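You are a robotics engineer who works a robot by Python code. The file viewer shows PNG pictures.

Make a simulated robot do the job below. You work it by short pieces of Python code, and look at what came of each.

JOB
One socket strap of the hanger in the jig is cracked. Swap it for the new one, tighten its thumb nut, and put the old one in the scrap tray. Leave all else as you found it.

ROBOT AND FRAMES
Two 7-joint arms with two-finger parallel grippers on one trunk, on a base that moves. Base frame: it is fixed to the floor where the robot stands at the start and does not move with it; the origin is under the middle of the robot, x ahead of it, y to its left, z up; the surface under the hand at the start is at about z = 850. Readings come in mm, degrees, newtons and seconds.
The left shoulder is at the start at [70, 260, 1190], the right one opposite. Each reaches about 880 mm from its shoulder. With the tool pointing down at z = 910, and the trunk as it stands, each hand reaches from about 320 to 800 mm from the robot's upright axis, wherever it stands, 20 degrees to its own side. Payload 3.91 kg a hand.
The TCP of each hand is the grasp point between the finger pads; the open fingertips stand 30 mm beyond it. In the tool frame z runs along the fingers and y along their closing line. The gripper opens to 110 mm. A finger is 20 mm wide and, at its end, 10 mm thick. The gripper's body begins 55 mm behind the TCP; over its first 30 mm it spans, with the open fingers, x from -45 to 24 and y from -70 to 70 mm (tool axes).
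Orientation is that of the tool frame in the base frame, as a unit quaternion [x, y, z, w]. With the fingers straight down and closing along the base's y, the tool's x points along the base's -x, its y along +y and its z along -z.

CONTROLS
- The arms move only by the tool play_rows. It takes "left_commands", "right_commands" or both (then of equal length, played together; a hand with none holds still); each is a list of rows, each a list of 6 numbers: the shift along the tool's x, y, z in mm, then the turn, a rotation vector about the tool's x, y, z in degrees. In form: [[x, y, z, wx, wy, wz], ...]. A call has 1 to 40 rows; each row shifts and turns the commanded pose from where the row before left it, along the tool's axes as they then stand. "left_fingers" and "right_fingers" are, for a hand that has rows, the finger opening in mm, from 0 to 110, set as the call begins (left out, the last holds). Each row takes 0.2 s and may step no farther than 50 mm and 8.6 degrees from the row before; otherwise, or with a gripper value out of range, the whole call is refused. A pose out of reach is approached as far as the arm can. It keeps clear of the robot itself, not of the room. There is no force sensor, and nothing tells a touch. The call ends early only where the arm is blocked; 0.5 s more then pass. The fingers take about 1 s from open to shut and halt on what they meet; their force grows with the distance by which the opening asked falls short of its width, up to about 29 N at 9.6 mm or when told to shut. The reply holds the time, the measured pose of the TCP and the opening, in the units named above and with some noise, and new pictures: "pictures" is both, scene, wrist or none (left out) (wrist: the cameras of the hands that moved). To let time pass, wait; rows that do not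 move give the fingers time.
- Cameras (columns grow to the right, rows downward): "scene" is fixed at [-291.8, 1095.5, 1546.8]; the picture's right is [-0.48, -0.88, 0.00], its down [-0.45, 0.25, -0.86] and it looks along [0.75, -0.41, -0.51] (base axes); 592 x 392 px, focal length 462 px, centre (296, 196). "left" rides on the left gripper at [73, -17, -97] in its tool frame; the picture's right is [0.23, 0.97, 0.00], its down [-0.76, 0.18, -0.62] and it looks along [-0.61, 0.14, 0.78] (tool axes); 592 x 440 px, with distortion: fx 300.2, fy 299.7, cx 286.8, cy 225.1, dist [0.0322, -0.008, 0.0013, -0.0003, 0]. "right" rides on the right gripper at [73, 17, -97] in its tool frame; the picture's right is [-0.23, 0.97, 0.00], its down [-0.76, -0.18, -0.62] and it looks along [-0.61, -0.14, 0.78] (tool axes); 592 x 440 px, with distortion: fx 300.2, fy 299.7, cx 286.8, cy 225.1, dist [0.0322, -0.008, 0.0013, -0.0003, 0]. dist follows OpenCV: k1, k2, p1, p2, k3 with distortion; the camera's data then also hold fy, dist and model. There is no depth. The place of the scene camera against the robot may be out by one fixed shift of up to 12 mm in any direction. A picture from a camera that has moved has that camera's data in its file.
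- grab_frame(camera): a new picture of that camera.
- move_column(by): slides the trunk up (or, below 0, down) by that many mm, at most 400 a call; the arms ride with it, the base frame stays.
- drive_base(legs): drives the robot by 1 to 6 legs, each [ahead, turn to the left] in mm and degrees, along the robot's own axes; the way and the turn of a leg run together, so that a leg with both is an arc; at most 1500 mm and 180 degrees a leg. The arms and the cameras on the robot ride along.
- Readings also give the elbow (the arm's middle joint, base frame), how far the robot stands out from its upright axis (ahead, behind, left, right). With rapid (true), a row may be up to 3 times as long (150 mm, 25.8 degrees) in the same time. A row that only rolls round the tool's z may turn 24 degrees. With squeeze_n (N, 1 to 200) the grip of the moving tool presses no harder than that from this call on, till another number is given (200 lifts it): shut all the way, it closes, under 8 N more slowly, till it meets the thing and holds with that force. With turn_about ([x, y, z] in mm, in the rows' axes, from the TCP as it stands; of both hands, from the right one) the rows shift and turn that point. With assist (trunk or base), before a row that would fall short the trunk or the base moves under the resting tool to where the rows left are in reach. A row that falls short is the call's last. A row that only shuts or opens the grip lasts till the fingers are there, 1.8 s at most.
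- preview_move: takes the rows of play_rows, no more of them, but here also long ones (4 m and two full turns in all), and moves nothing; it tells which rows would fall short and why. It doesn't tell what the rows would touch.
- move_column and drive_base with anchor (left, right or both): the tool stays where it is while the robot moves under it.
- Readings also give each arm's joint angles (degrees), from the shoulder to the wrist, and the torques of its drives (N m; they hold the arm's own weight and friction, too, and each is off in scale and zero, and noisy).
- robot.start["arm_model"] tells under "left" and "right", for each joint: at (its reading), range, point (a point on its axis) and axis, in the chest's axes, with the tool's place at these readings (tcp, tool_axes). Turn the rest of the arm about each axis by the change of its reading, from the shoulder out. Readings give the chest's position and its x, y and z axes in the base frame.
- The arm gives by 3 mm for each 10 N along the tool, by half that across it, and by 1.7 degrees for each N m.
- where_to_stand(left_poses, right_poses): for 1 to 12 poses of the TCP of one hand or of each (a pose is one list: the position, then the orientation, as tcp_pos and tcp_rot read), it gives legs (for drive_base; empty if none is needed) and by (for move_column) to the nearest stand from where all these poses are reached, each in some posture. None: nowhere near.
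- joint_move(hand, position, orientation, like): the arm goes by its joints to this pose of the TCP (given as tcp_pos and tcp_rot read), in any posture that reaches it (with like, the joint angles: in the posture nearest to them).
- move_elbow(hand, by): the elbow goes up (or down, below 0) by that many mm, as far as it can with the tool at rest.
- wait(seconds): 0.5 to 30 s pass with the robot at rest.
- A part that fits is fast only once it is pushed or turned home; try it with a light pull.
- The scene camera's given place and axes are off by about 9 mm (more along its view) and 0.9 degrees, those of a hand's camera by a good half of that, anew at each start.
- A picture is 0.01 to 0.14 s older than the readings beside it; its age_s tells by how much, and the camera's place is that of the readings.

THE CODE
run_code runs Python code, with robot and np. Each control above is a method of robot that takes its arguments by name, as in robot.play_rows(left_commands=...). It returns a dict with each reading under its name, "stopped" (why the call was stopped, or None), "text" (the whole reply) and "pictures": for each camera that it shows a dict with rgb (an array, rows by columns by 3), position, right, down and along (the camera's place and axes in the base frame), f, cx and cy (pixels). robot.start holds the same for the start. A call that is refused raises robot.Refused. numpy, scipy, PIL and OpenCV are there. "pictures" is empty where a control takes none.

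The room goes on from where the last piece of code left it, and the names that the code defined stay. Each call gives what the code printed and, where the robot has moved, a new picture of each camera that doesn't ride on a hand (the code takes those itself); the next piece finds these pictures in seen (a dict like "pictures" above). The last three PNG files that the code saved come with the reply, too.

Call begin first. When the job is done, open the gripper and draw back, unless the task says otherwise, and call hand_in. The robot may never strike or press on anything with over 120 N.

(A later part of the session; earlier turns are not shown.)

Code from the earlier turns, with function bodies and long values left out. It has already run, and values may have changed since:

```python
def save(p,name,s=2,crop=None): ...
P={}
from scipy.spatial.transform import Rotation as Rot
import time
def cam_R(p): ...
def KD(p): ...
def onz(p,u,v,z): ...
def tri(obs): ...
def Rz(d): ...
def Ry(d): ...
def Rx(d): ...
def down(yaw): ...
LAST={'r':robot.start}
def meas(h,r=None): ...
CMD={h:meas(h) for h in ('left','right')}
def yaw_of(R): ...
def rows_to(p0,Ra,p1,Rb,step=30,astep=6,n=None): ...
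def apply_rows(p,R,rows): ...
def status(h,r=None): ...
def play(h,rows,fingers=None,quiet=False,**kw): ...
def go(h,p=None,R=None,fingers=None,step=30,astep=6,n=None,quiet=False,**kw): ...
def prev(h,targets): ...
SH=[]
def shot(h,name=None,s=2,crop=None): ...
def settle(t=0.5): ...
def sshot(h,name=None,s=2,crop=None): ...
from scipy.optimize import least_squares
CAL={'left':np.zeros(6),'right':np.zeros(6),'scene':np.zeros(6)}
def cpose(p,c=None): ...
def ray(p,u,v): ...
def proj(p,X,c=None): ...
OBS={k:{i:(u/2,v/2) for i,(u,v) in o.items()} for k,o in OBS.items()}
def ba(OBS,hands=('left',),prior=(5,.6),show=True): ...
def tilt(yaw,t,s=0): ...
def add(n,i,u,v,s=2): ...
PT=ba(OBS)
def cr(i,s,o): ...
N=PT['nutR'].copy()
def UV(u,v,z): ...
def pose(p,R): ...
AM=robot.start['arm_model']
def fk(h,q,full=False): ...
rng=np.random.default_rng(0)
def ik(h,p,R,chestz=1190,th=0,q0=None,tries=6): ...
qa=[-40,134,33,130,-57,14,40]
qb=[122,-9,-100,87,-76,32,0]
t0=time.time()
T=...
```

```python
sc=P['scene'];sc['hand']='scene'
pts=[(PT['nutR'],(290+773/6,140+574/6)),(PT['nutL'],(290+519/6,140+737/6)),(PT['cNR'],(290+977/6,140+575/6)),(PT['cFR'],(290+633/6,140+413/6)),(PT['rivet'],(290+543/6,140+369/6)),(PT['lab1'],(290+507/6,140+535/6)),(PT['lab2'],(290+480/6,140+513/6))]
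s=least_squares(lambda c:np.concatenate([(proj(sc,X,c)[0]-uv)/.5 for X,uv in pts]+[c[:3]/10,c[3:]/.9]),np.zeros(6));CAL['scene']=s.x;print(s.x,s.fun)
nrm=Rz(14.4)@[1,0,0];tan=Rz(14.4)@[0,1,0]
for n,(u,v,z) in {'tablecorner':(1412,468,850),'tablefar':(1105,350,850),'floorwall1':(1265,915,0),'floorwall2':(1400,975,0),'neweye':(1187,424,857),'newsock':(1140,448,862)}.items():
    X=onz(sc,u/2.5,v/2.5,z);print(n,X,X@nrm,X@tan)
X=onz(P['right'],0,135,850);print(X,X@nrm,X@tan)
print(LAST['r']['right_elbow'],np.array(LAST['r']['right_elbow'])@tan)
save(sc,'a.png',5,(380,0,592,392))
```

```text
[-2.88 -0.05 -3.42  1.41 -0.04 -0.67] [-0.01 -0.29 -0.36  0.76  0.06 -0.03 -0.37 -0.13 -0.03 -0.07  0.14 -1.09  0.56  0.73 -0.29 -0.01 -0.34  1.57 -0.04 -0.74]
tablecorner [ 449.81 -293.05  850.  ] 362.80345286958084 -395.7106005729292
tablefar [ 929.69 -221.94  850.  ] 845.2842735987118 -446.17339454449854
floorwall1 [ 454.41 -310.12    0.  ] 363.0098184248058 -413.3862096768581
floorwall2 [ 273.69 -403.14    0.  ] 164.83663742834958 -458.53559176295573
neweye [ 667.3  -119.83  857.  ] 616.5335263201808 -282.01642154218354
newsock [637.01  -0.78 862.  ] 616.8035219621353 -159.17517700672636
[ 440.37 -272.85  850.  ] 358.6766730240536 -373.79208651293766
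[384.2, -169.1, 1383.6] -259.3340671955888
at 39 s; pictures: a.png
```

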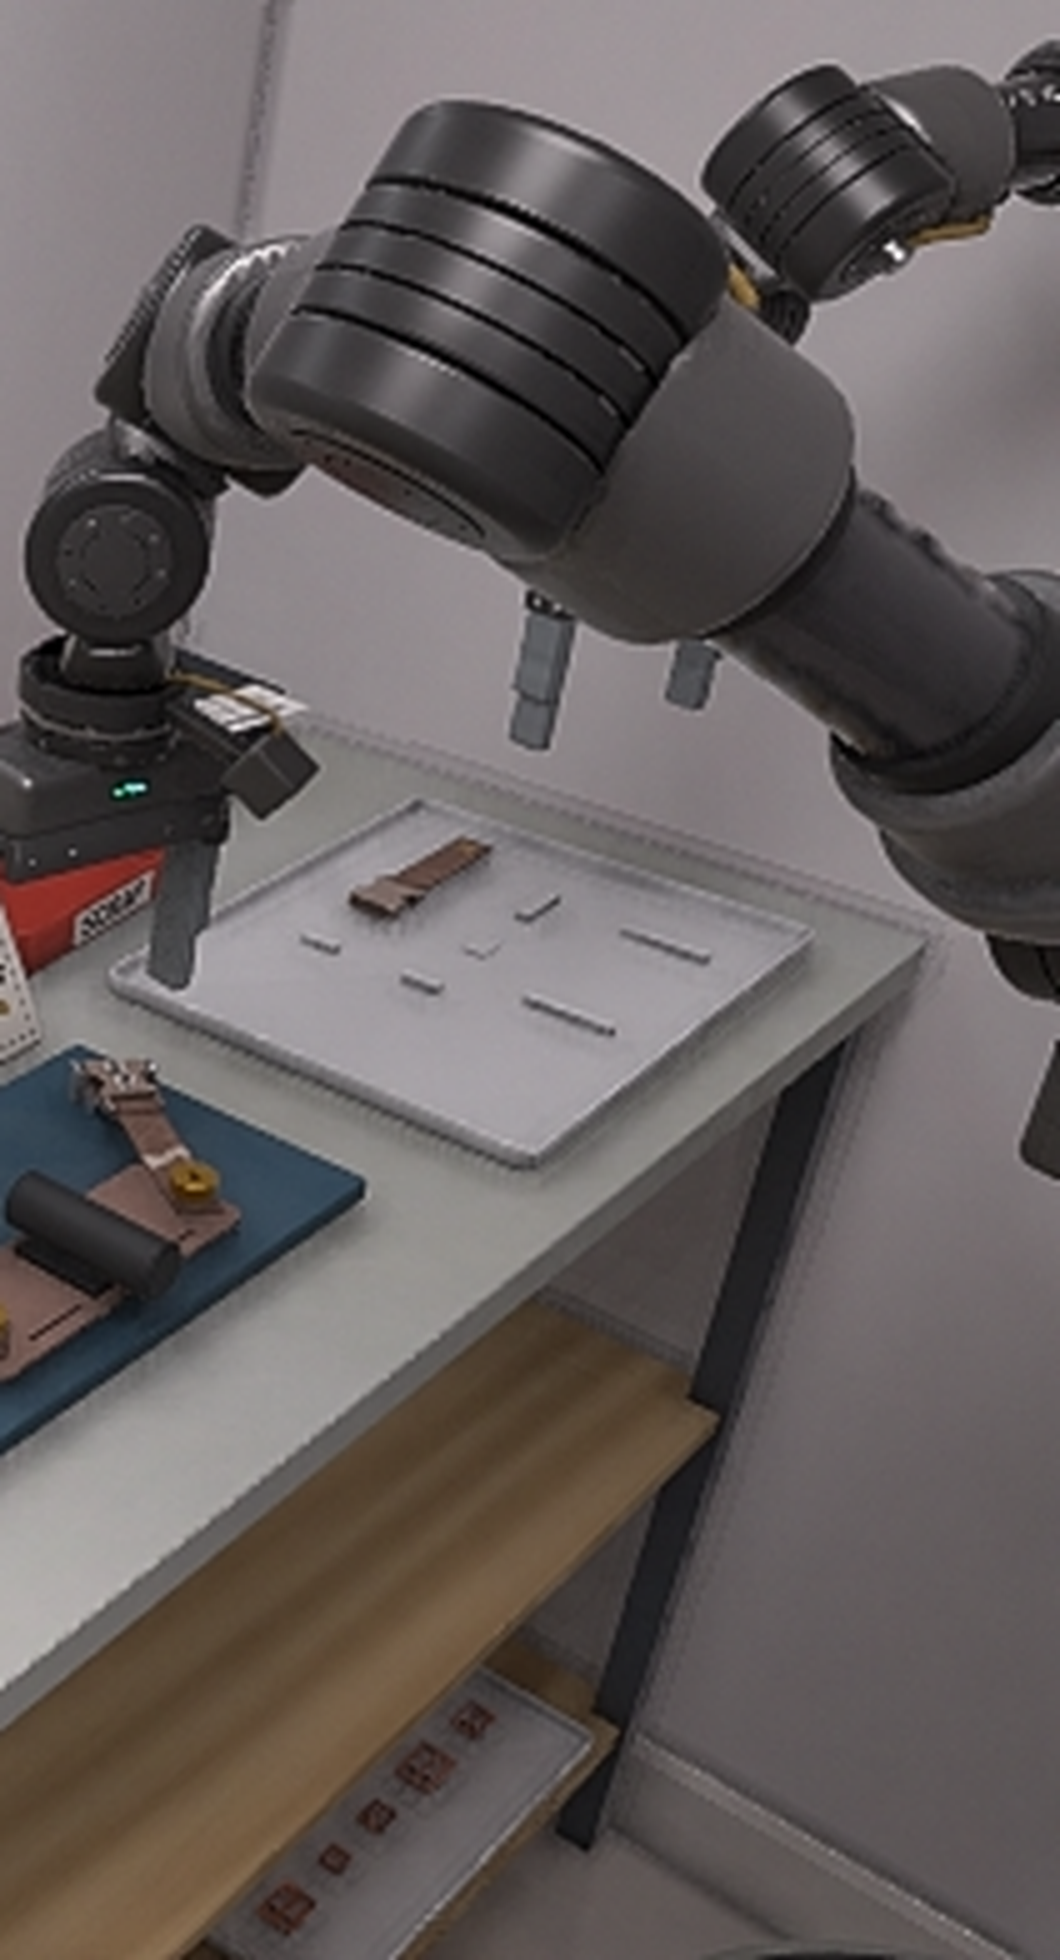

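```python
def ik1(h,p,R,q0,cz=1190):
    o=ik(h,p,R,cz,0,q0)[0]; return float(o[0]),o[1],o[2],o[3],round(float(np.array(o[3])@tan))
qb=[110,0,-130,60,-60,30,-80]
for cz in (1190,1130):
  for t in (10,15,20,25,30):
    print(cz,t,'new',ik1('left',[652,-62,885],tilt(104.4,t),qb,cz),ik1('left',[652,-62,980],tilt(104.4,t),qb,cz))
for t in (0,15,20):
    print('jig',t,ik1('left',UV(58,0,905),tilt(-21,t),[120,46,-128,118,-68,13,136]))
for y in (-20,14,60,104,-75):
  for t in (-20,0,20):
    print('scrap',y,t,ik1('left',[760,160,920],tilt(y,t),[100,10,-130,50,-60,30,100 if y<30 else -100]))
qr=LAST['r']['right_joint angles']
for p in ([330,-60,1150],[330,-30,1100],[300,-60,1250],[350,-60,1000],[280,-40,1100],[250,-80,1100]):
    print(p,ik1('right',p,-40,qr[:6]+[-130]))
```

```text
1190 10 new (0.0, 2, [93, -21, -134, 30, -53, 41, -98], [414.0, 100.0, 1185.0], -6) (0.0, 3, [104, -20, -131, 37, -57, 46, -96], [412.0, 110.0, 1255.0], 4)
1190 15 new (0.0, 8, [92, -15, -121, 37, -55, 30, -102], [428.0, 135.0, 1188.0], 24) (0.0, 9, [104, -14, -121, 44, -56, 37, -96], [425.0, 145.0, 1259.0], 35)
1190 20 new (0.0, 14, [92, -9, -115, 45, -52, 24, -101], [439.0, 170.0, 1188.0], 55) (0.0, 15, [103, -8, -115, 51, -54, 30, -95], [434.0, 179.0, 1258.0], 65)
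1190 25 new (0.0, 18, [90, -5, -110, 51, -49, 19, -102], [445.0, 200.0, 1180.0], 83) (0.0, 20, [100, -3, -109, 56, -53, 24, -96], [442.0, 208.0, 1247.0], 92)
1190 30 new (0.0, 22, [88, -1, -107, 56, -45, 16, -102], [447.0, 226.0, 1171.0], 108) (0.0, 24, [98, 1, -105, 61, -50, 20, -96], [446.0, 235.0, 1236.0], 117)
1130 10 new (0.0, 3, [100, -20, -131, 35, -57, 43, -98], [415.0, 108.0, 1170.0], 1) (0.0, 3, [111, -20, -135, 38, -55, 54, -93], [402.0, 107.0, 1232.0], 4)
1130 15 new (0.0, 9, [100, -14, -121, 43, -56, 33, -98], [429.0, 144.0, 1174.0], 33) (0.0, 9, [110, -14, -124, 44, -56, 44, -94], [414.0, 141.0, 1238.0], 34)
1130 20 new (0.0, 15, [98, -8, -114, 50, -54, 27, -98], [438.0, 178.0, 1171.0], 63) (0.0, 14, [109, -9, -117, 51, -54, 37, -93], [423.0, 175.0, 1239.0], 64)
1130 25 new (0.0, 20, [96, -3, -106, 54, -54, 20, -100], [445.0, 207.0, 1158.0], 90) (0.0, 19, [107, -4, -110, 56, -54, 30, -94], [432.0, 206.0, 1229.0], 92)
1130 30 new (0.0, 24, [95, 1, -107, 60, -48, 19, -97], [448.0, 234.0, 1155.0], 115) (0.0, 24, [104, 1, -105, 61, -52, 25, -94], [438.0, 233.0, 1217.0], 117)
jig 0 (0.0, 18, [110, 47, -125, 116, -66, 3, 134], [338.0, 517.0, 1266.0], 417)
jig 15 (0.0, 14, [110, 36, -131, 104, -70, 19, 131], [377.0, 464.0, 1279.0], 356)
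jig 20 (0.0, 13, [109, 33, -133, 100, -71, 24, 129], [389.0, 444.0, 1280.0], 333)
scrap -20 -20 (0.0, 28, [95, 5, -118, 40, -55, 17, 114], [449.0, 267.0, 1207.0], 147)
scrap -20 0 (29.0, 0, [94, -7, -147, 23, -52, 50, 120], [444.0, 197.0, 1190.0], 80)
scrap -20 20 (79.4, 0, [95, -7, -147, 26, -58, 52, 117], [444.0, 196.0, 1199.0], 79)
scrap 14 -20 (0.0, 20, [94, -3, -123, 31, -62, 14, 146], [446.0, 212.0, 1199.0], 94)
scrap 14 0 (29.0, 0, [94, -7, -147, 23, -52, 50, 154], [444.0, 197.0, 1190.0], 80)
scrap 14 20 (70.2, 0, [95, -3, -147, 25, -47, 61, 159], [447.0, 221.0, 1194.0], 103)
scrap 60 -20 (22.8, 0, [92, -14, -147, 20, -64, 32, -165], [434.0, 155.0, 1179.0], 42)
scrap 60 0 (29.0, 0, [94, -7, -147, 23, -52, 50, -160], [444.0, 197.0, 1190.0], 80)
scrap 60 20 (37.1, 0, [92, -1, -147, 21, -33, 68, -148], [448.0, 238.0, 1176.0], 119)
scrap 104 -20 (58.3, 0, [94, -13, -147, 23, -66, 37, -124], [436.0, 161.0, 1187.0], 48)
scrap 104 0 (29.0, 0, [94, -7, -147, 23, -52, 50, -116], [444.0, 197.0, 1190.0], 80)
scrap 104 20 (1.7, 0, [91, -2, -147, 18, -31, 63, -105], [448.0, 233.0, 1170.0], 114)
scrap -75 -20 (1.0, 0, [91, -2, -147, 18, -31, 63, 76], [448.0, 232.0, 1170.0], 113)
scrap -75 0 (29.0, 0, [94, -7, -147, 23, -52, 50, 65], [444.0, 197.0, 1190.0], 80)
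scrap -75 20 (59.0, 0, [94, -12, -147, 23, -66, 37, 57], [436.0, 162.0, 1187.0], 48)
[330, -60, 1150] (0.0, 16, [142, 11, -101, 128, -55, 39, -106], [308.0, -306.0, 1483.0], -373)
[330, -30, 1100] (0.0, 16, [135, 5, -102, 128, -54, 31, -102], [340.0, -262.0, 1456.0], -338)
[300, -60, 1250] (0.0, 18, [152, 14, -93, 120, -61, 56, -110], [248.0, -323.0, 1519.0], -375)
[350, -60, 1000] (0.0, 13, [123, 4, -111, 131, -55, 13, -105], [393.0, -261.0, 1389.0], -351)
[280, -40, 1100] (0.0, 7, [139, 5, -99, 137, -49, 30, -91], [320.0, -261.0, 1475.0], -332)
[250, -80, 1100] (3.8, 0, [170, -5, -132, 144, -5, 27, -94], [155.0, -206.0, 1556.0], -238)
at 39 s; pictures: none, as the robot has not moved
```

```python
def ok(h,rows):
    r=robot.preview_move(**{h+'_commands':rows[:40]})
    good='every row is in reach' in r['text']
    if not good: print(r['text'])
    return good
def sgo(h,p=None,R=None,step=30,astep=6,n=None,**kw):
    p0,Ra=CMD[h]
    p=p0 if p is None else np.array(p,float)
    if R is None: R=Ra
    elif np.isscalar(R): R=down(R)
    rows=rows_to(p0,Ra,p,R,step,astep,n)
    if not ok(h,rows): raise RuntimeError('not in reach')
    return play(h,rows,**kw)
settle();CMD['right']=meas('right')
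p0,Ra=CMD['right'];sh=np.array([70,0,1190.])
for a_ in (10,20,30,38):
    M=Ry(-a_)
    sgo('right',sh+M@(p0-sh),M@Ra)
    e=np.array(LAST['r']['right_elbow']);print(e,e@tan)
    if e@tan<-290: break
shot('right','a.png')
```

```text
right t 41.0 pos [ 462.4   65.6 1164.9] yaw 0.1 err [-0.28  0.5   0.3 ] [-0.33  0.02 -0.03] gap 109.8 J [ 137  -10 -107   89  -67   37 -169] 
[ 326.8 -168.3 1450.5] -244.2844011434232
right t 42.0 pos [ 459.4   65.7 1233.7] yaw -0.0 err [-1.72  0.6   0.53] [ 0.15 -0.15 -0.09] gap 109.8 J [ 148   -9 -107   90  -65   37 -168] 
[ 276.2 -171.7 1496.6] -234.99387560071887
right t 43.2 pos [ 446.3   65.2 1302. ] yaw 0.2 err [-1.38  0.1   1.56] [-0.19 -0.13 -0.05] gap 109.8 J [ 157  -10 -106   89  -68   37 -170] 
[ 223.7 -168.  1525.3] -218.35389882838808
right t 44.1 pos [ 427.3   65.3 1352.8] yaw -0.0 err [-1.34  0.2   0.88] [ 0.18  0.07 -0.05] gap 109.8 J [ 164   -9 -104   89  -70   36 -170] 
[ 182.5 -170.1 1540.9] -210.14190011556616
shot 14 right
at 44 s; pictures: scene, a.png
```

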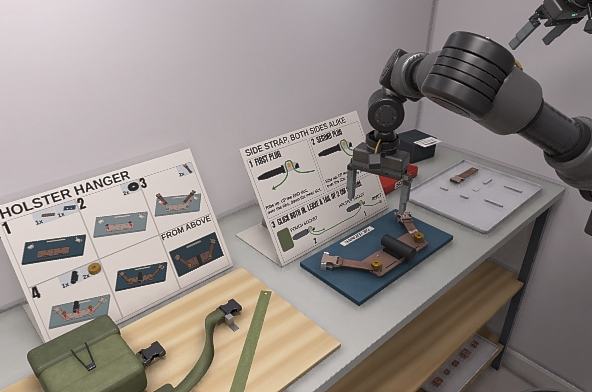

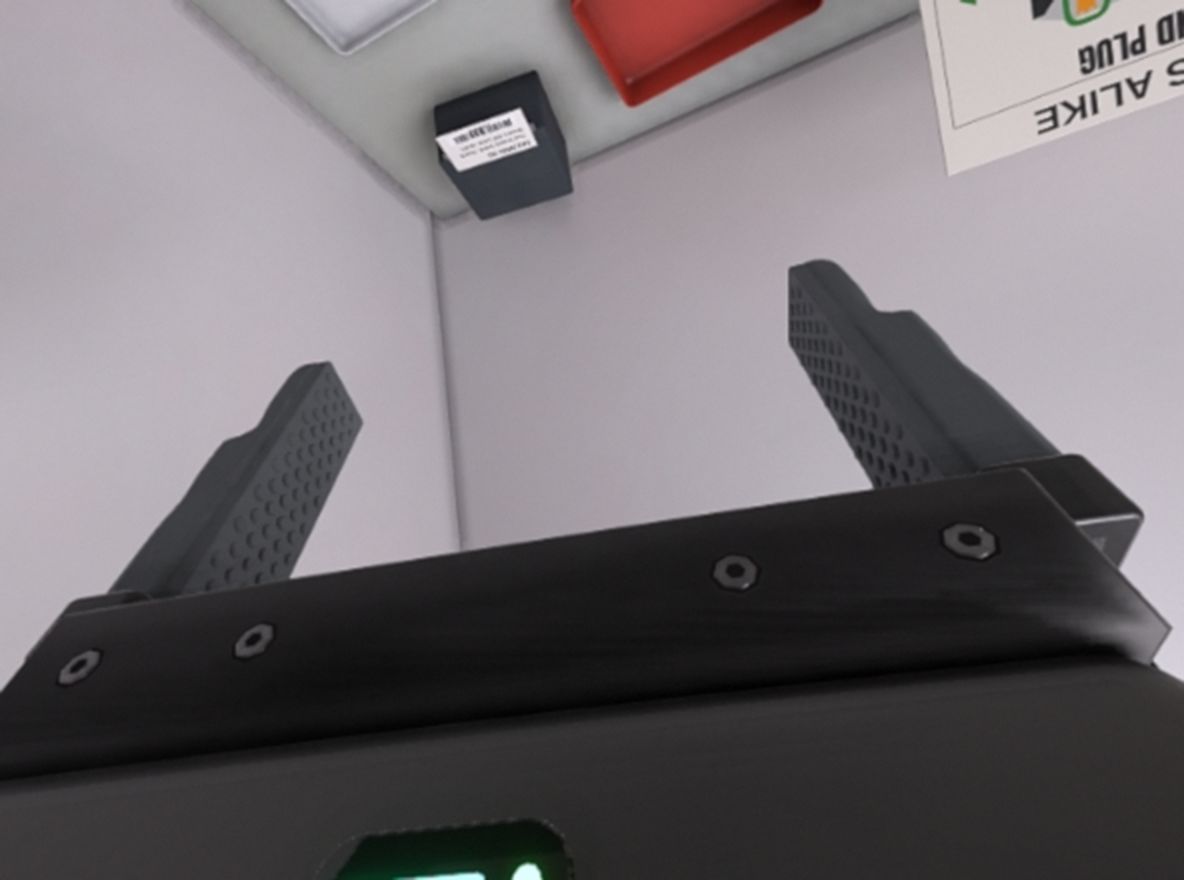

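```python
sgo('left',[390,470,1160],-60)
qa_=np.array(LAST['r']['left_joint angles'])
o=ik1('left',[430,380,1160],-60,[130,46,-128,118,-68,13,90]);print(o)
qb_=np.array(o[2],float)
for s_ in np.linspace(0,1,11):
    p,R,pts=fk('left',qa_+(qb_-qa_)*s_,True);print(np.round(p+[0,0,1190]),np.round(R[:,2],2),np.round(pts[3]+[0,0,1190]))
print('sign top',tri([(P['scene'],891/2.5,277/2.5),(SH[14],948/2,175/2)]))
```

```text
left t 46.2 pos [ 389.1  470.8 1159.5] yaw -60.1 err [-0.9  0.8 -0.5] [ 0.  -0.  -0.1] gap 110.1 J [-10 134  16 115 -71  39  72] 
(0.0, 4, [151, 46, -133, 115, -80, 37, 86], [223.0, 517.0, 1423.0], 445)
[ 389.  470. 1161.] [ 0. -0. -1.] [ 145.  527. 1449.]
[ 349.  519. 1149.] [ 0.08 -0.13 -0.99] [  77.  569. 1410.]
[ 325.  535. 1115.] [ 0.15 -0.28 -0.95] [  37.  602. 1350.]
[ 324.  521. 1075.] [ 0.17 -0.44 -0.88] [  29.  625. 1285.]
[ 342.  485. 1044.] [ 0.15 -0.57 -0.81] [  54.  637. 1230.]
[ 368.  438. 1030.] [ 0.08 -0.64 -0.76] [ 101.  638. 1197.]
[ 392.  391. 1033.] [-0.01 -0.65 -0.76] [ 158.  629. 1194.]
[ 411.  355. 1048.] [-0.08 -0.58 -0.81] [ 210.  611. 1223.]
[ 423.  340. 1072.] [-0.11 -0.43 -0.9 ] [ 244.  585. 1278.]
[ 431.  348. 1108.] [-0.08 -0.23 -0.97] [ 250.  553. 1350.]
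[ 430.  379. 1159.] [ 0.  0. -1.] [ 224.  516. 1424.]
sign top (array([ 759.68,  330.55, 1110.05]), [2.68, 2.68])
at 46 s; pictures: scene
```

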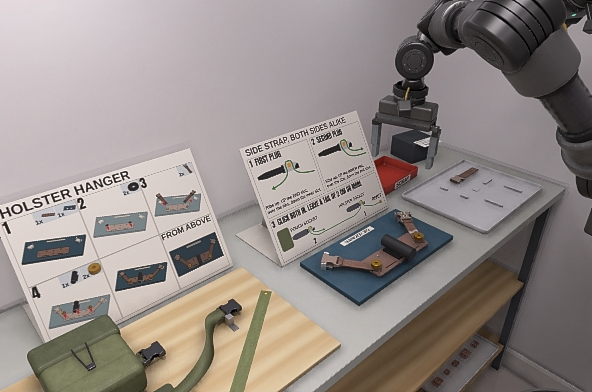

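```python
o=ik1('left',[450,340,1060],-60,[125,42,-128,115,-68,20,95]);print(o)
try:
    r=robot.joint_move(hand='left',position=[450,340,1060],orientation=pose([0,0,0],-60)[3:],like=[float(x) for x in o[2]]);LAST['r']=r
    CMD['left']=(np.array([450,340,1060.]),down(-60));status('left');print(r['text'])
except robot.Refused as e: print('refused',e)
```

```text
(0.0, 14, [135, 45, -130, 120, -70, 24, 98], [284.0, 509.0, 1380.0], 422)
left t 51.6 pos [ 449.7  339.8 1059.1] yaw -60.3 err [-0.3 -0.2 -0.9] [ 0.11  0.2  -0.26] gap 110.1 J [ 136   44 -131  120  -69   24   98] 
time: 51.6
left_tcp_pos: [449.7, 339.8, 1059.1]
left_tcp_rot: [0.502, 0.865, 0.0, -0.002]
left_finger_gap: 110.1
left_joint angles: [136.1, 44.2, -130.9, 120.0, -69.4, 24.4, 98.4]
left_joint torques: [12.95, -6.81, 8.09, -4.06, -0.18, -0.08, 0.3]
left_elbow: [282.6, 506.5, 1382.0]
right_tcp_pos: [427.7, 64.9, 1352.6]
right_tcp_rot: [0.0, 0.946, 0.0, 0.324]
right_finger_gap: 109.8
right_joint angles: [163.9, -9.2, -105.0, 88.8, -69.0, 36.0, -169.9]
right_joint torques: [8.47, 8.69, 1.23, -7.95, -0.17, -0.8, 0.09]
right_elbow: [182.1, -172.0, 1541.9]
trunk travel left (down, up): [-700.0, 240.0]
robot x, y, heading: [1.0, -2.2, -0.1]
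stands out: [516.0, 284.0, 587.0, 325.0]
chest position: [0.1, -0.3, 1190.0]
chest axes: [[1.0, 0.0, -0.0003], [0.0, 1.0, -0.0002], [0.0003, 0.0002, 1.0]]
at 52 s; pictures: scene
```

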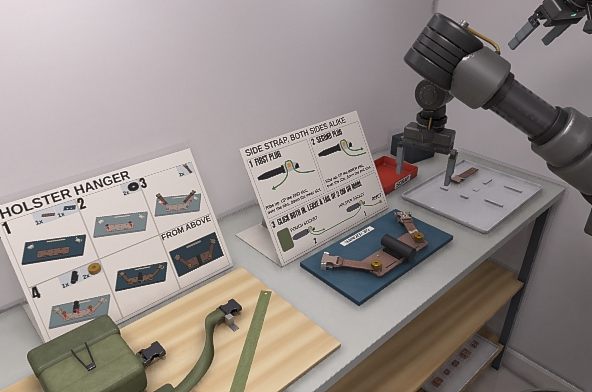

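```python
sgo('left',[680,140,1020],tilt(-10,-15));sshot('left','a.png')
sgo('left',[600,60,1000],tilt(-75.6,-20));sshot('left','b.png')
sgo('left',[640,-50,960],tilt(-75.6,-20));sshot('left','c.png')
print(LAST['r']['left_elbow'])
```

```text
left t 54.9 pos [ 679.4  139.9 1021. ] yaw -10.2 err [-0.6 -0.1  1. ] [ 0.07  0.   -0.17] gap 110.1 J [ 111   10 -119   70  -64   17  142] 
shot 15 left
left t 58.0 pos [ 601.    58.4 1000.3] yaw -75.9 err [ 1.  -1.6  0.3] [ 0.01 -0.29 -0.16] gap 110.1 J [ 113   14 -121   87  -43   23   96] 
shot 16 left
left t 60.1 pos [640.1 -50.2 961. ] yaw -75.6 err [ 0.1 -0.2  1. ] [-0.03  0.05 -0.06] gap 110.1 J [ 104   -5 -122   61  -44   29   93] 
shot 17 left
[435.9, 200.7, 1267.8]
at 61 s; pictures: scene, a.png, b.png, c.png
```

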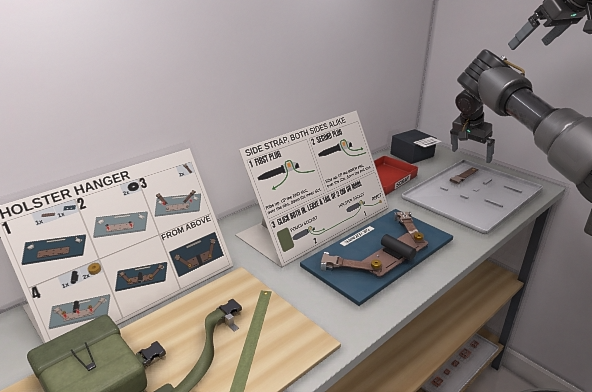

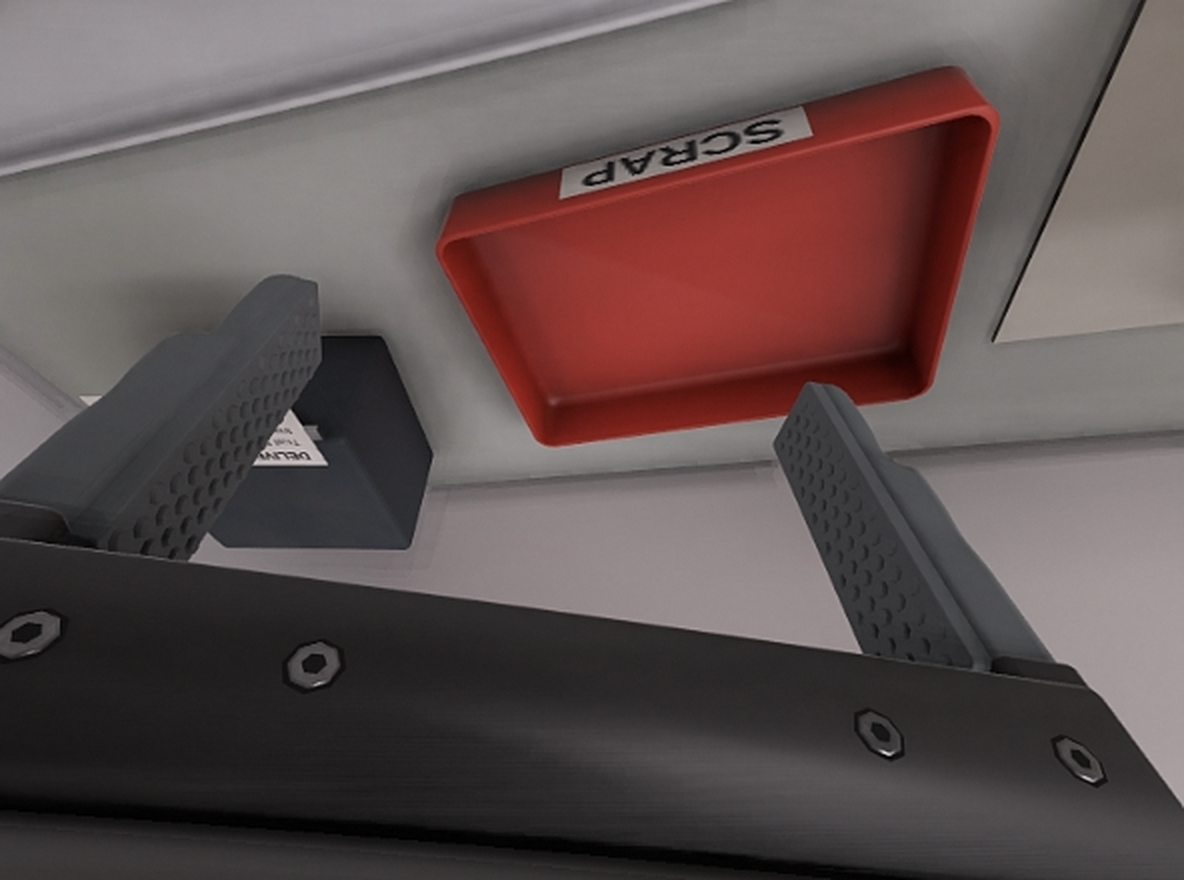

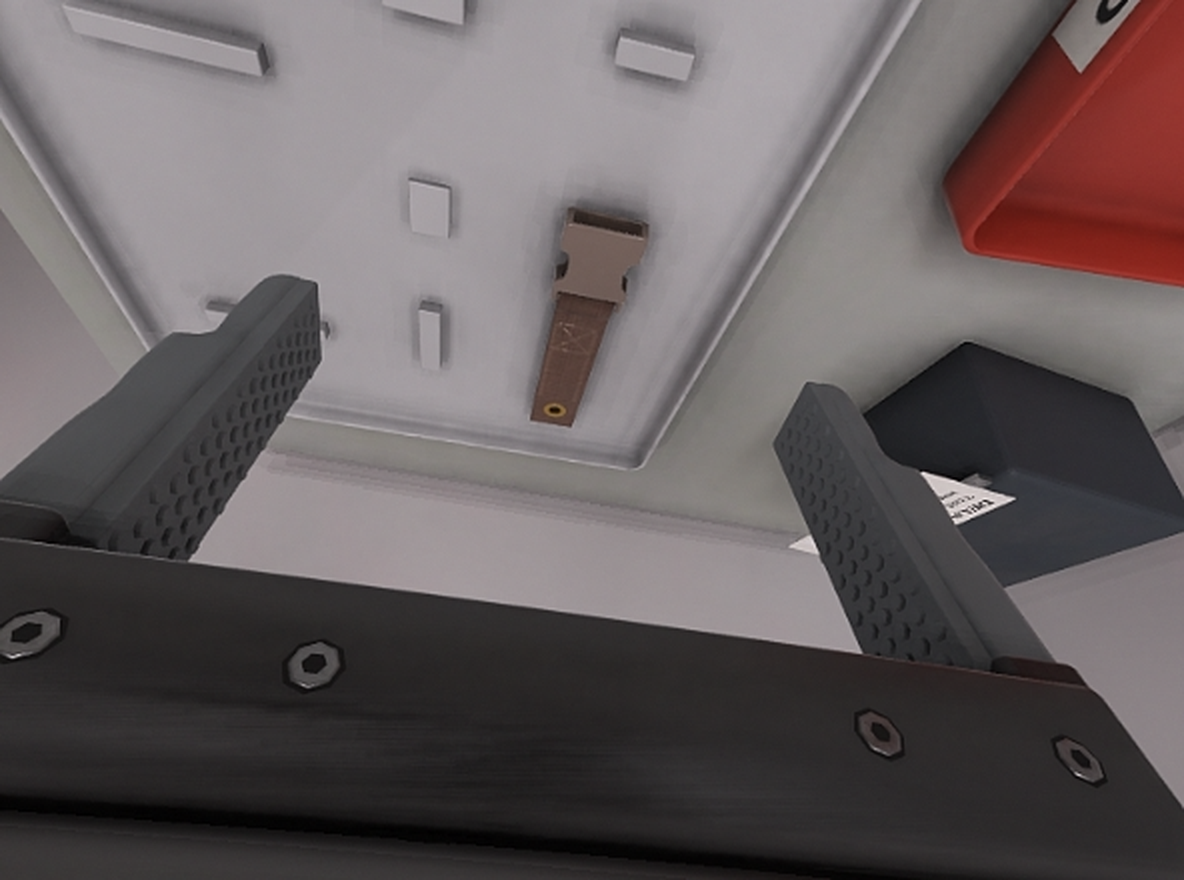

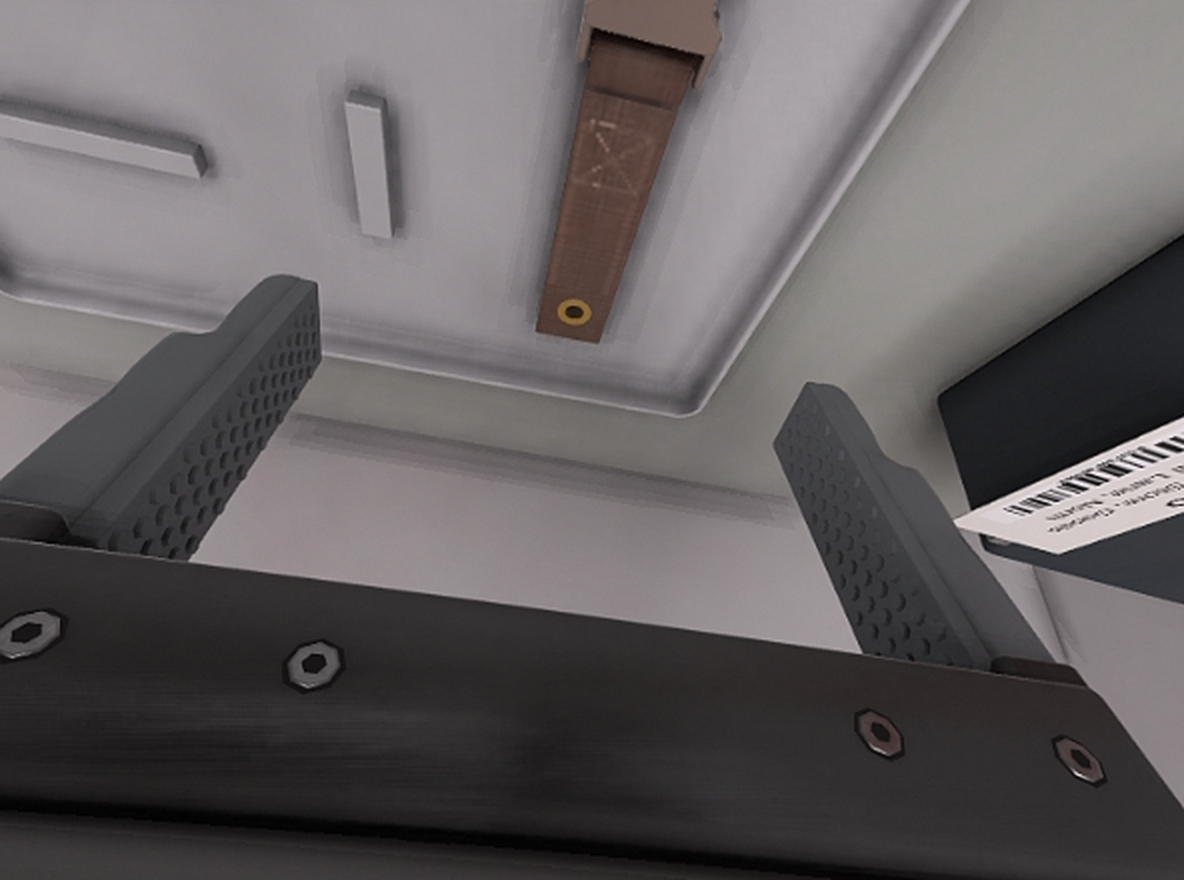

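```python
Rb=tilt(-75.6,-20)
sgo('left',[640,-55,975],Rb@Rz(90),astep=8);sshot('left','a.png')
sgo('left',[645,-70,965],Rb@Rz(179),astep=8);sshot('left','b.png')
```

```text
left t 63.6 pos [639.9 -55.3 973.4] yaw -165.8 err [-0.1 -0.3 -1.6] [-0.07 -0.06 -0.16] gap 110.1 J [ 108   -6 -127   63  -38   32    9] 
shot 18 left
left t 67.2 pos [645.4 -71.3 966.2] yaw 105.4 err [ 0.4 -1.3  1.2] [ 0.05  0.13 -0.07] gap 110.1 J [ 106  -10 -128   57  -39   34  -81] 
shot 19 left
at 68 s; pictures: scene, a.png, b.png
```

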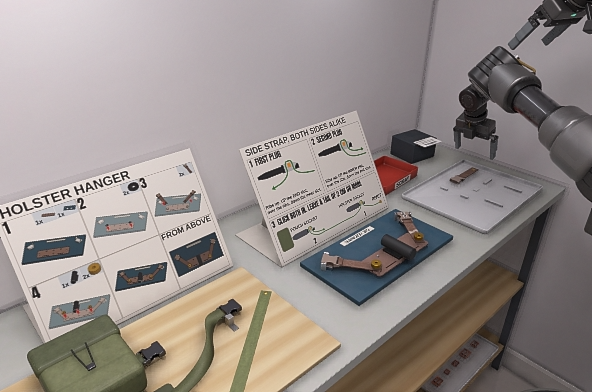

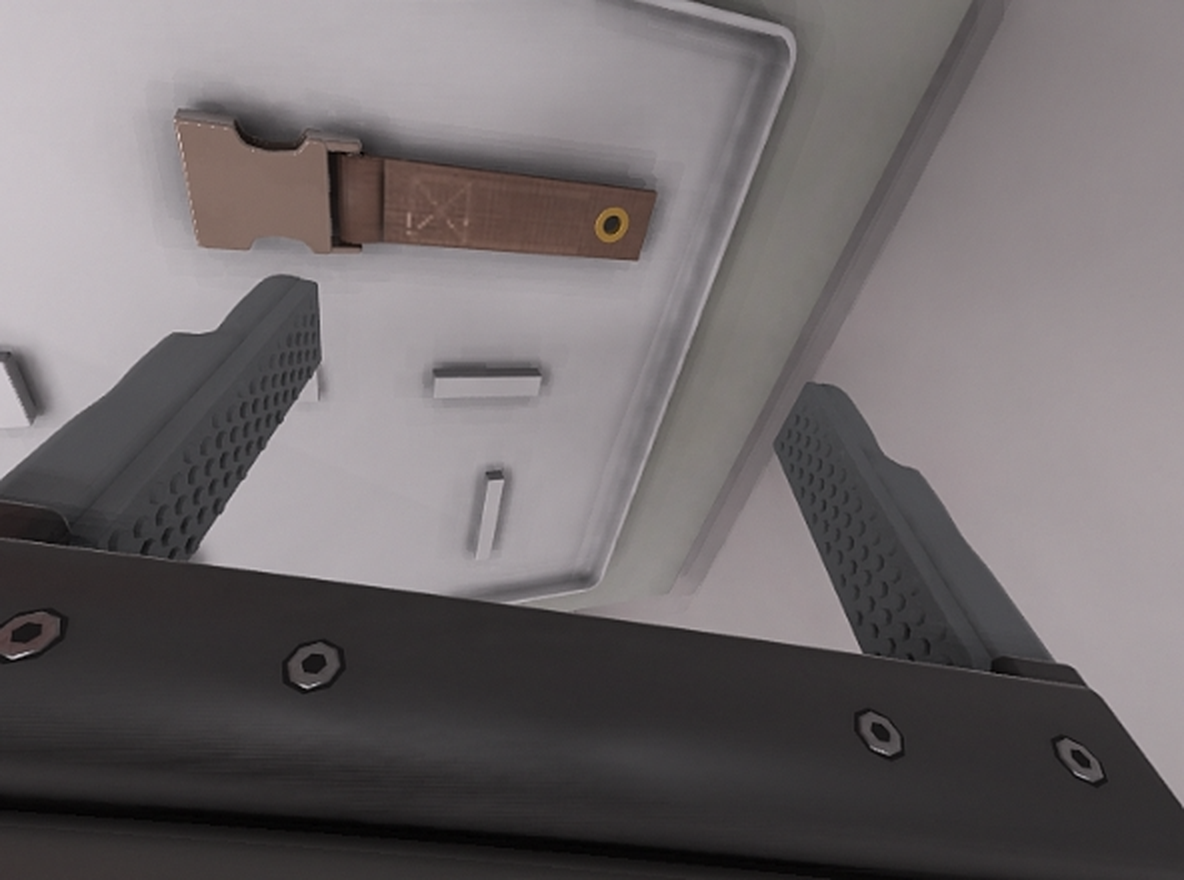

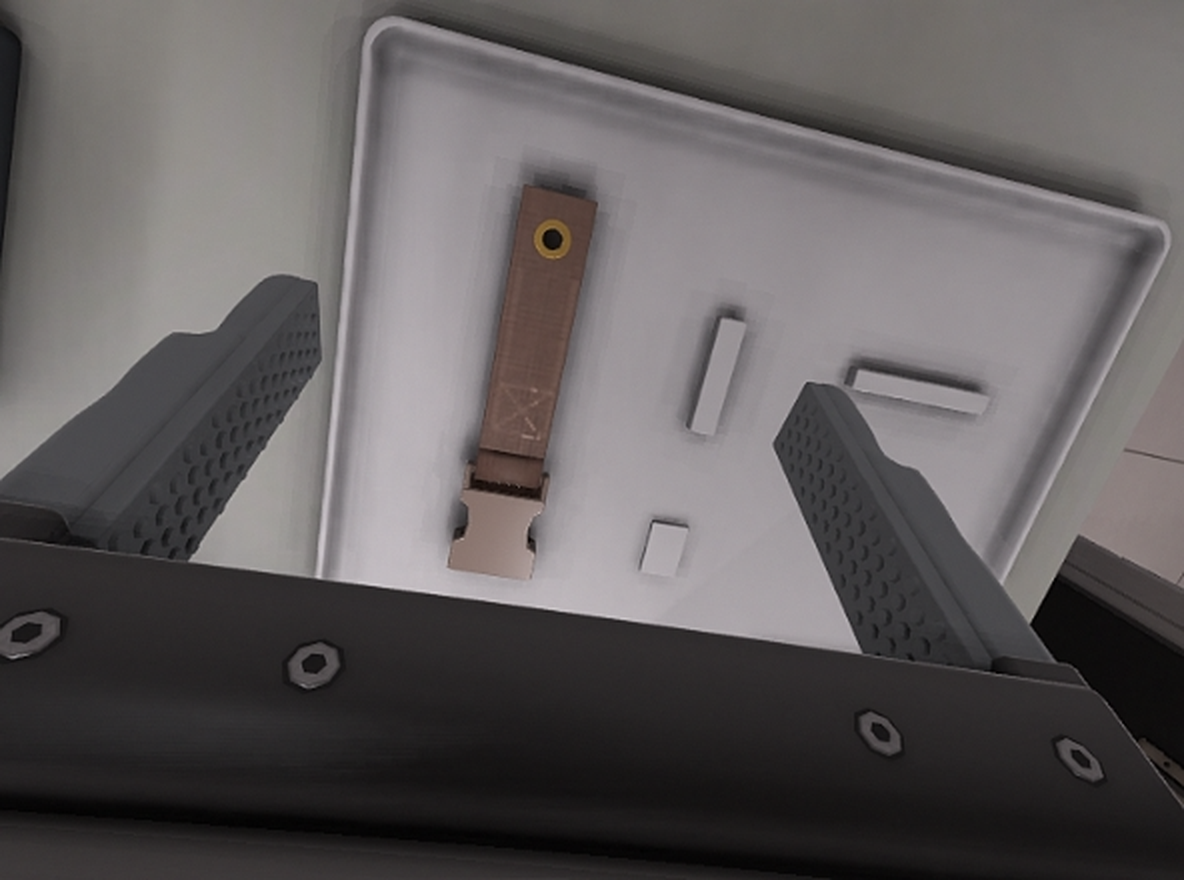

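```python
for n,o in {'eye':{16:(555,410),17:(574,312),18:(612,224),19:(552,239)},
 'nc1':{16:(573,427),17:(599,343),18:(656,191),19:(524,185)},
 'nc2':{16:(531,421),17:(536,331),18:(639,260),19:(597,202)},
 'nX':{17:(611,160),18:(438,208),19:(520,413)},
 'nS1':{16:(649,239),18:(174,120),19:(448,568)},
 'nS2':{16:(567,224),18:(199,245),19:(531,579)},
 'nF1':{17:(672,111),18:(386,160),19:(479,449)},
 'nF2':{17:(586,89),18:(384,241),19:(545,459)},
 'rib1':{16:(440,370),17:(392,238),18:(542,376),19:(723,317)},
 'rib2':{16:(423,368),17:(363,236),18:(539,396),19:(745,321)},
 }.items():
    for i,(u,v) in o.items(): add(n,i,u,v)
PT=ba(OBS)
for n,(u,v) in {'s1':(437,245),'s2':(998,112),'s3':(932,395),'s4':(541,446)}.items():
    X=onz(SH[15],u/2,v/2,880);print(n,X,X@nrm,X@tan)
print(tri([(SH[15],437/2,245/2),(SH[16],968/2,250/2)]),tri([(SH[15],560/2,199/2),(SH[16],1081/2,72/2)]))
print('label tip',tri([(SH[16],790/2,547/2),(SH[17],955/2,523/2),(SH[15],80/2,397/2)]))
```

```text
left [ 2.41 -1.9   7.58  0.29 -0.5   0.65] [0.38 0.5  0.64 0.08 0.11 0.12]
nutR [408.89 363.11 893.44] [0.18 0.18 0.81] {1: (0.6, 1.6), 3: (0.8, 0.9), 4: (-0.3, -0.7), 6: (-0.0, 0.6), 7: (0.7, 0.1), 8: (-0.4, 0.0), 10: (0.5, 0.1), 11: (0.4, 0.9), 12: (-1.3, -2.0), 13: (0.3, -0.0)}
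nutL [368.77 526.45 893.36] [0.56 0.77 0.96] {1: (-0.8, 1.4), 3: (0.4, 0.2), 4: (0.4, -1.1), 7: (0.6, -0.2), 8: (-0.5, 0.0)}
cNR [395.05 253.53 865.28] [0.3  0.4  0.71] {1: (1.6, 1.9), 3: (-0.0, -1.0), 4: (-1.6, -0.0), 6: (0.0, 0.8), 7: (-0.3, -1.1), 11: (0.2, 0.5), 12: (-0.6, -0.3), 13: (0.0, -0.3)}
cFR [574.59 298.51 865.54] [0.64 0.43 0.8 ] {1: (1.8, 0.3), 3: (0.9, -0.1), 4: (-0.1, -0.3), 6: (-0.1, 0.3), 10: (-1.1, 0.1), 11: (0.1, 0.7), 12: (-1.0, -1.0), 13: (0.4, -0.9)}
rivet [608.98 326.93 879.87] [0.76 0.45 0.93] {1: (1.0, -0.7), 3: (0.3, -0.4), 4: (-0.2, 0.4), 10: (-0.1, -0.2), 11: (0.0, 0.4), 13: (0.1, -0.5)}
lab1 [518.09 415.34 866.38] [0.46 0.5  1.11] {1: (-0.1, 0.1), 3: (-0.5, 0.3), 4: (-0.5, -0.5), 8: (-0.3, 0.1), 10: (0.0, -0.0), 13: (-0.4, -0.3)}
lab2 [532.89 418.66 867.63] [0.54 0.59 1.23] {1: (0.3, 0.2), 3: (0.4, -0.2), 4: (-0.6, -0.7), 8: (-0.2, 0.2), 10: (0.1, 0.2), 13: (0.3, 0.3)}
eye [ 661.46 -106.91  864.16] [0.34 0.37 0.84] {16: (-0.7, 0.1), 17: (0.6, -1.1), 18: (0.4, 1.0), 19: (-0.4, -0.1)}
nc1 [ 676.84 -117.09  863.99] [0.41 0.4  0.88] {16: (-1.3, -0.1), 17: (0.3, -0.9), 18: (0.7, 1.2), 19: (-1.1, 0.0)}
nc2 [ 653.52 -123.57  864.37] [0.34 0.4  0.74] {16: (-0.9, -0.1), 17: (0.4, -0.2), 18: (0.1, 1.0), 19: (-0.5, -0.1)}
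nX [645.63 -49.36 865.67] [0.37 0.36 0.86] {17: (2.1, -0.5), 18: (0.7, 2.6), 19: (-0.0, -0.0)}
nS1 [644.61  17.78 866.14] [0.34 0.38 0.74] {16: (-1.4, 0.2), 18: (-0.4, 0.0), 19: (-0.4, -0.7)}
nS2 [614.51   9.37 866.45] [0.33 0.36 0.73] {16: (-0.1, -0.0), 18: (-0.2, 0.5), 19: (-1.6, -0.7)}
nF1 [653.29 -31.09 864.99] [0.42 0.38 0.97] {17: (2.5, -0.1), 18: (-0.1, 1.9), 19: (0.1, -0.8)}
nF2 [630.42 -37.07 864.96] [0.31 0.33 0.8 ] {17: (0.1, -0.3), 18: (0.3, 2.2), 19: (-0.9, -0.1)}
rib1 [ 595.87 -111.05  860.55] [0.32 0.44 0.83] {16: (-0.5, 0.4), 17: (0.1, -0.6), 18: (0.2, 0.7), 19: (-0.7, -0.2)}
rib2 [ 587.55 -113.46  861.45] [0.44 0.45 0.98] {16: (-0.4, 0.7), 17: (0.8, -1.2), 18: (0.4, 0.0), 19: (0.2, 0.1)}
s1 [733.73  80.18 880.  ] 730.6192011478653 -104.81122365602076
s2 [673.64 267.93 880.  ] 719.1112007645108 91.98055377670795
s3 [802.49 312.68 880.  ] 855.0417781152196 103.28331544543306
s4 [863.46 120.44 880.  ] 866.288468988357 -98.07532919286767
(array([719.52,  85.56, 900.05]), [0.61, 0.61]) (array([708.37, 128.92, 883.57]), [0.88, 0.88])
label tip (array([790.14, -73.04, 925.9 ]), [0.82, 0.96, 1.38])
at 68 s; pictures: none, as the robot has not moved
```

```python
sgo('left',[620,0,1010],tilt(104.4,20))
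sgo('left',[480,270,1010],160)
sgo('left',[N[0],N[1],1000],180,fingers=44)
sgo('left',[N[0],N[1],945],180);sshot('left','a.png',4,(150,60,450,280))
sgo('left',None,270,astep=8);sshot('left','b.png',4,(150,60,450,280))
sgo('left',None,0,astep=8);sshot('left','c.png',4,(150,60,450,280))
```

```text
left t 68.7 pos [ 620.6    0.5 1009.9] yaw 104.4 err [ 0.6  0.5 -0.1] [-0.41 -0.22  0.06] gap 110.1 J [ 113    4 -124   77  -40   28  -81] 
left t 71.4 pos [ 481.2  270.3 1009.8] yaw 160.1 err [ 1.2  0.3 -0.2] [-0.11  0.02  0.08] gap 110.1 J [ 124   35 -125  116  -66   18  -33] 
left t 72.7 pos [ 409.8  362.9 1000.4] yaw -179.9 err [ 1.07 -0.15  0.4 ] [-0.23 -0.11  0.11] gap 43.4 J [ 130   53 -129  129  -71   14  -19] 
left t 73.6 pos [410.8 363.9 944.1] yaw 180.0 err [ 2.07  0.85 -0.9 ] [-0.11  0.11  0.  ] gap 43.4 J [ 119   54 -128  128  -69    5  -21] 
shot 20 left
left t 76.9 pos [409.1 363.6 944.3] yaw -90.0 err [ 0.37  0.55 -0.7 ] [-0.16 -0.16 -0.  ] gap 43.4 J [ 117   55 -125  128  -70    4   69] 
shot 21 left
left t 80.1 pos [409.  363.4 944.3] yaw -0.1 err [ 0.27  0.35 -0.7 ] [ 0.   -0.   -0.11] gap 43.4 J [ 117   55 -124  128  -72    5  160] 
shot 22 left
at 81 s; pictures: scene, a.png, b.png, c.png
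```

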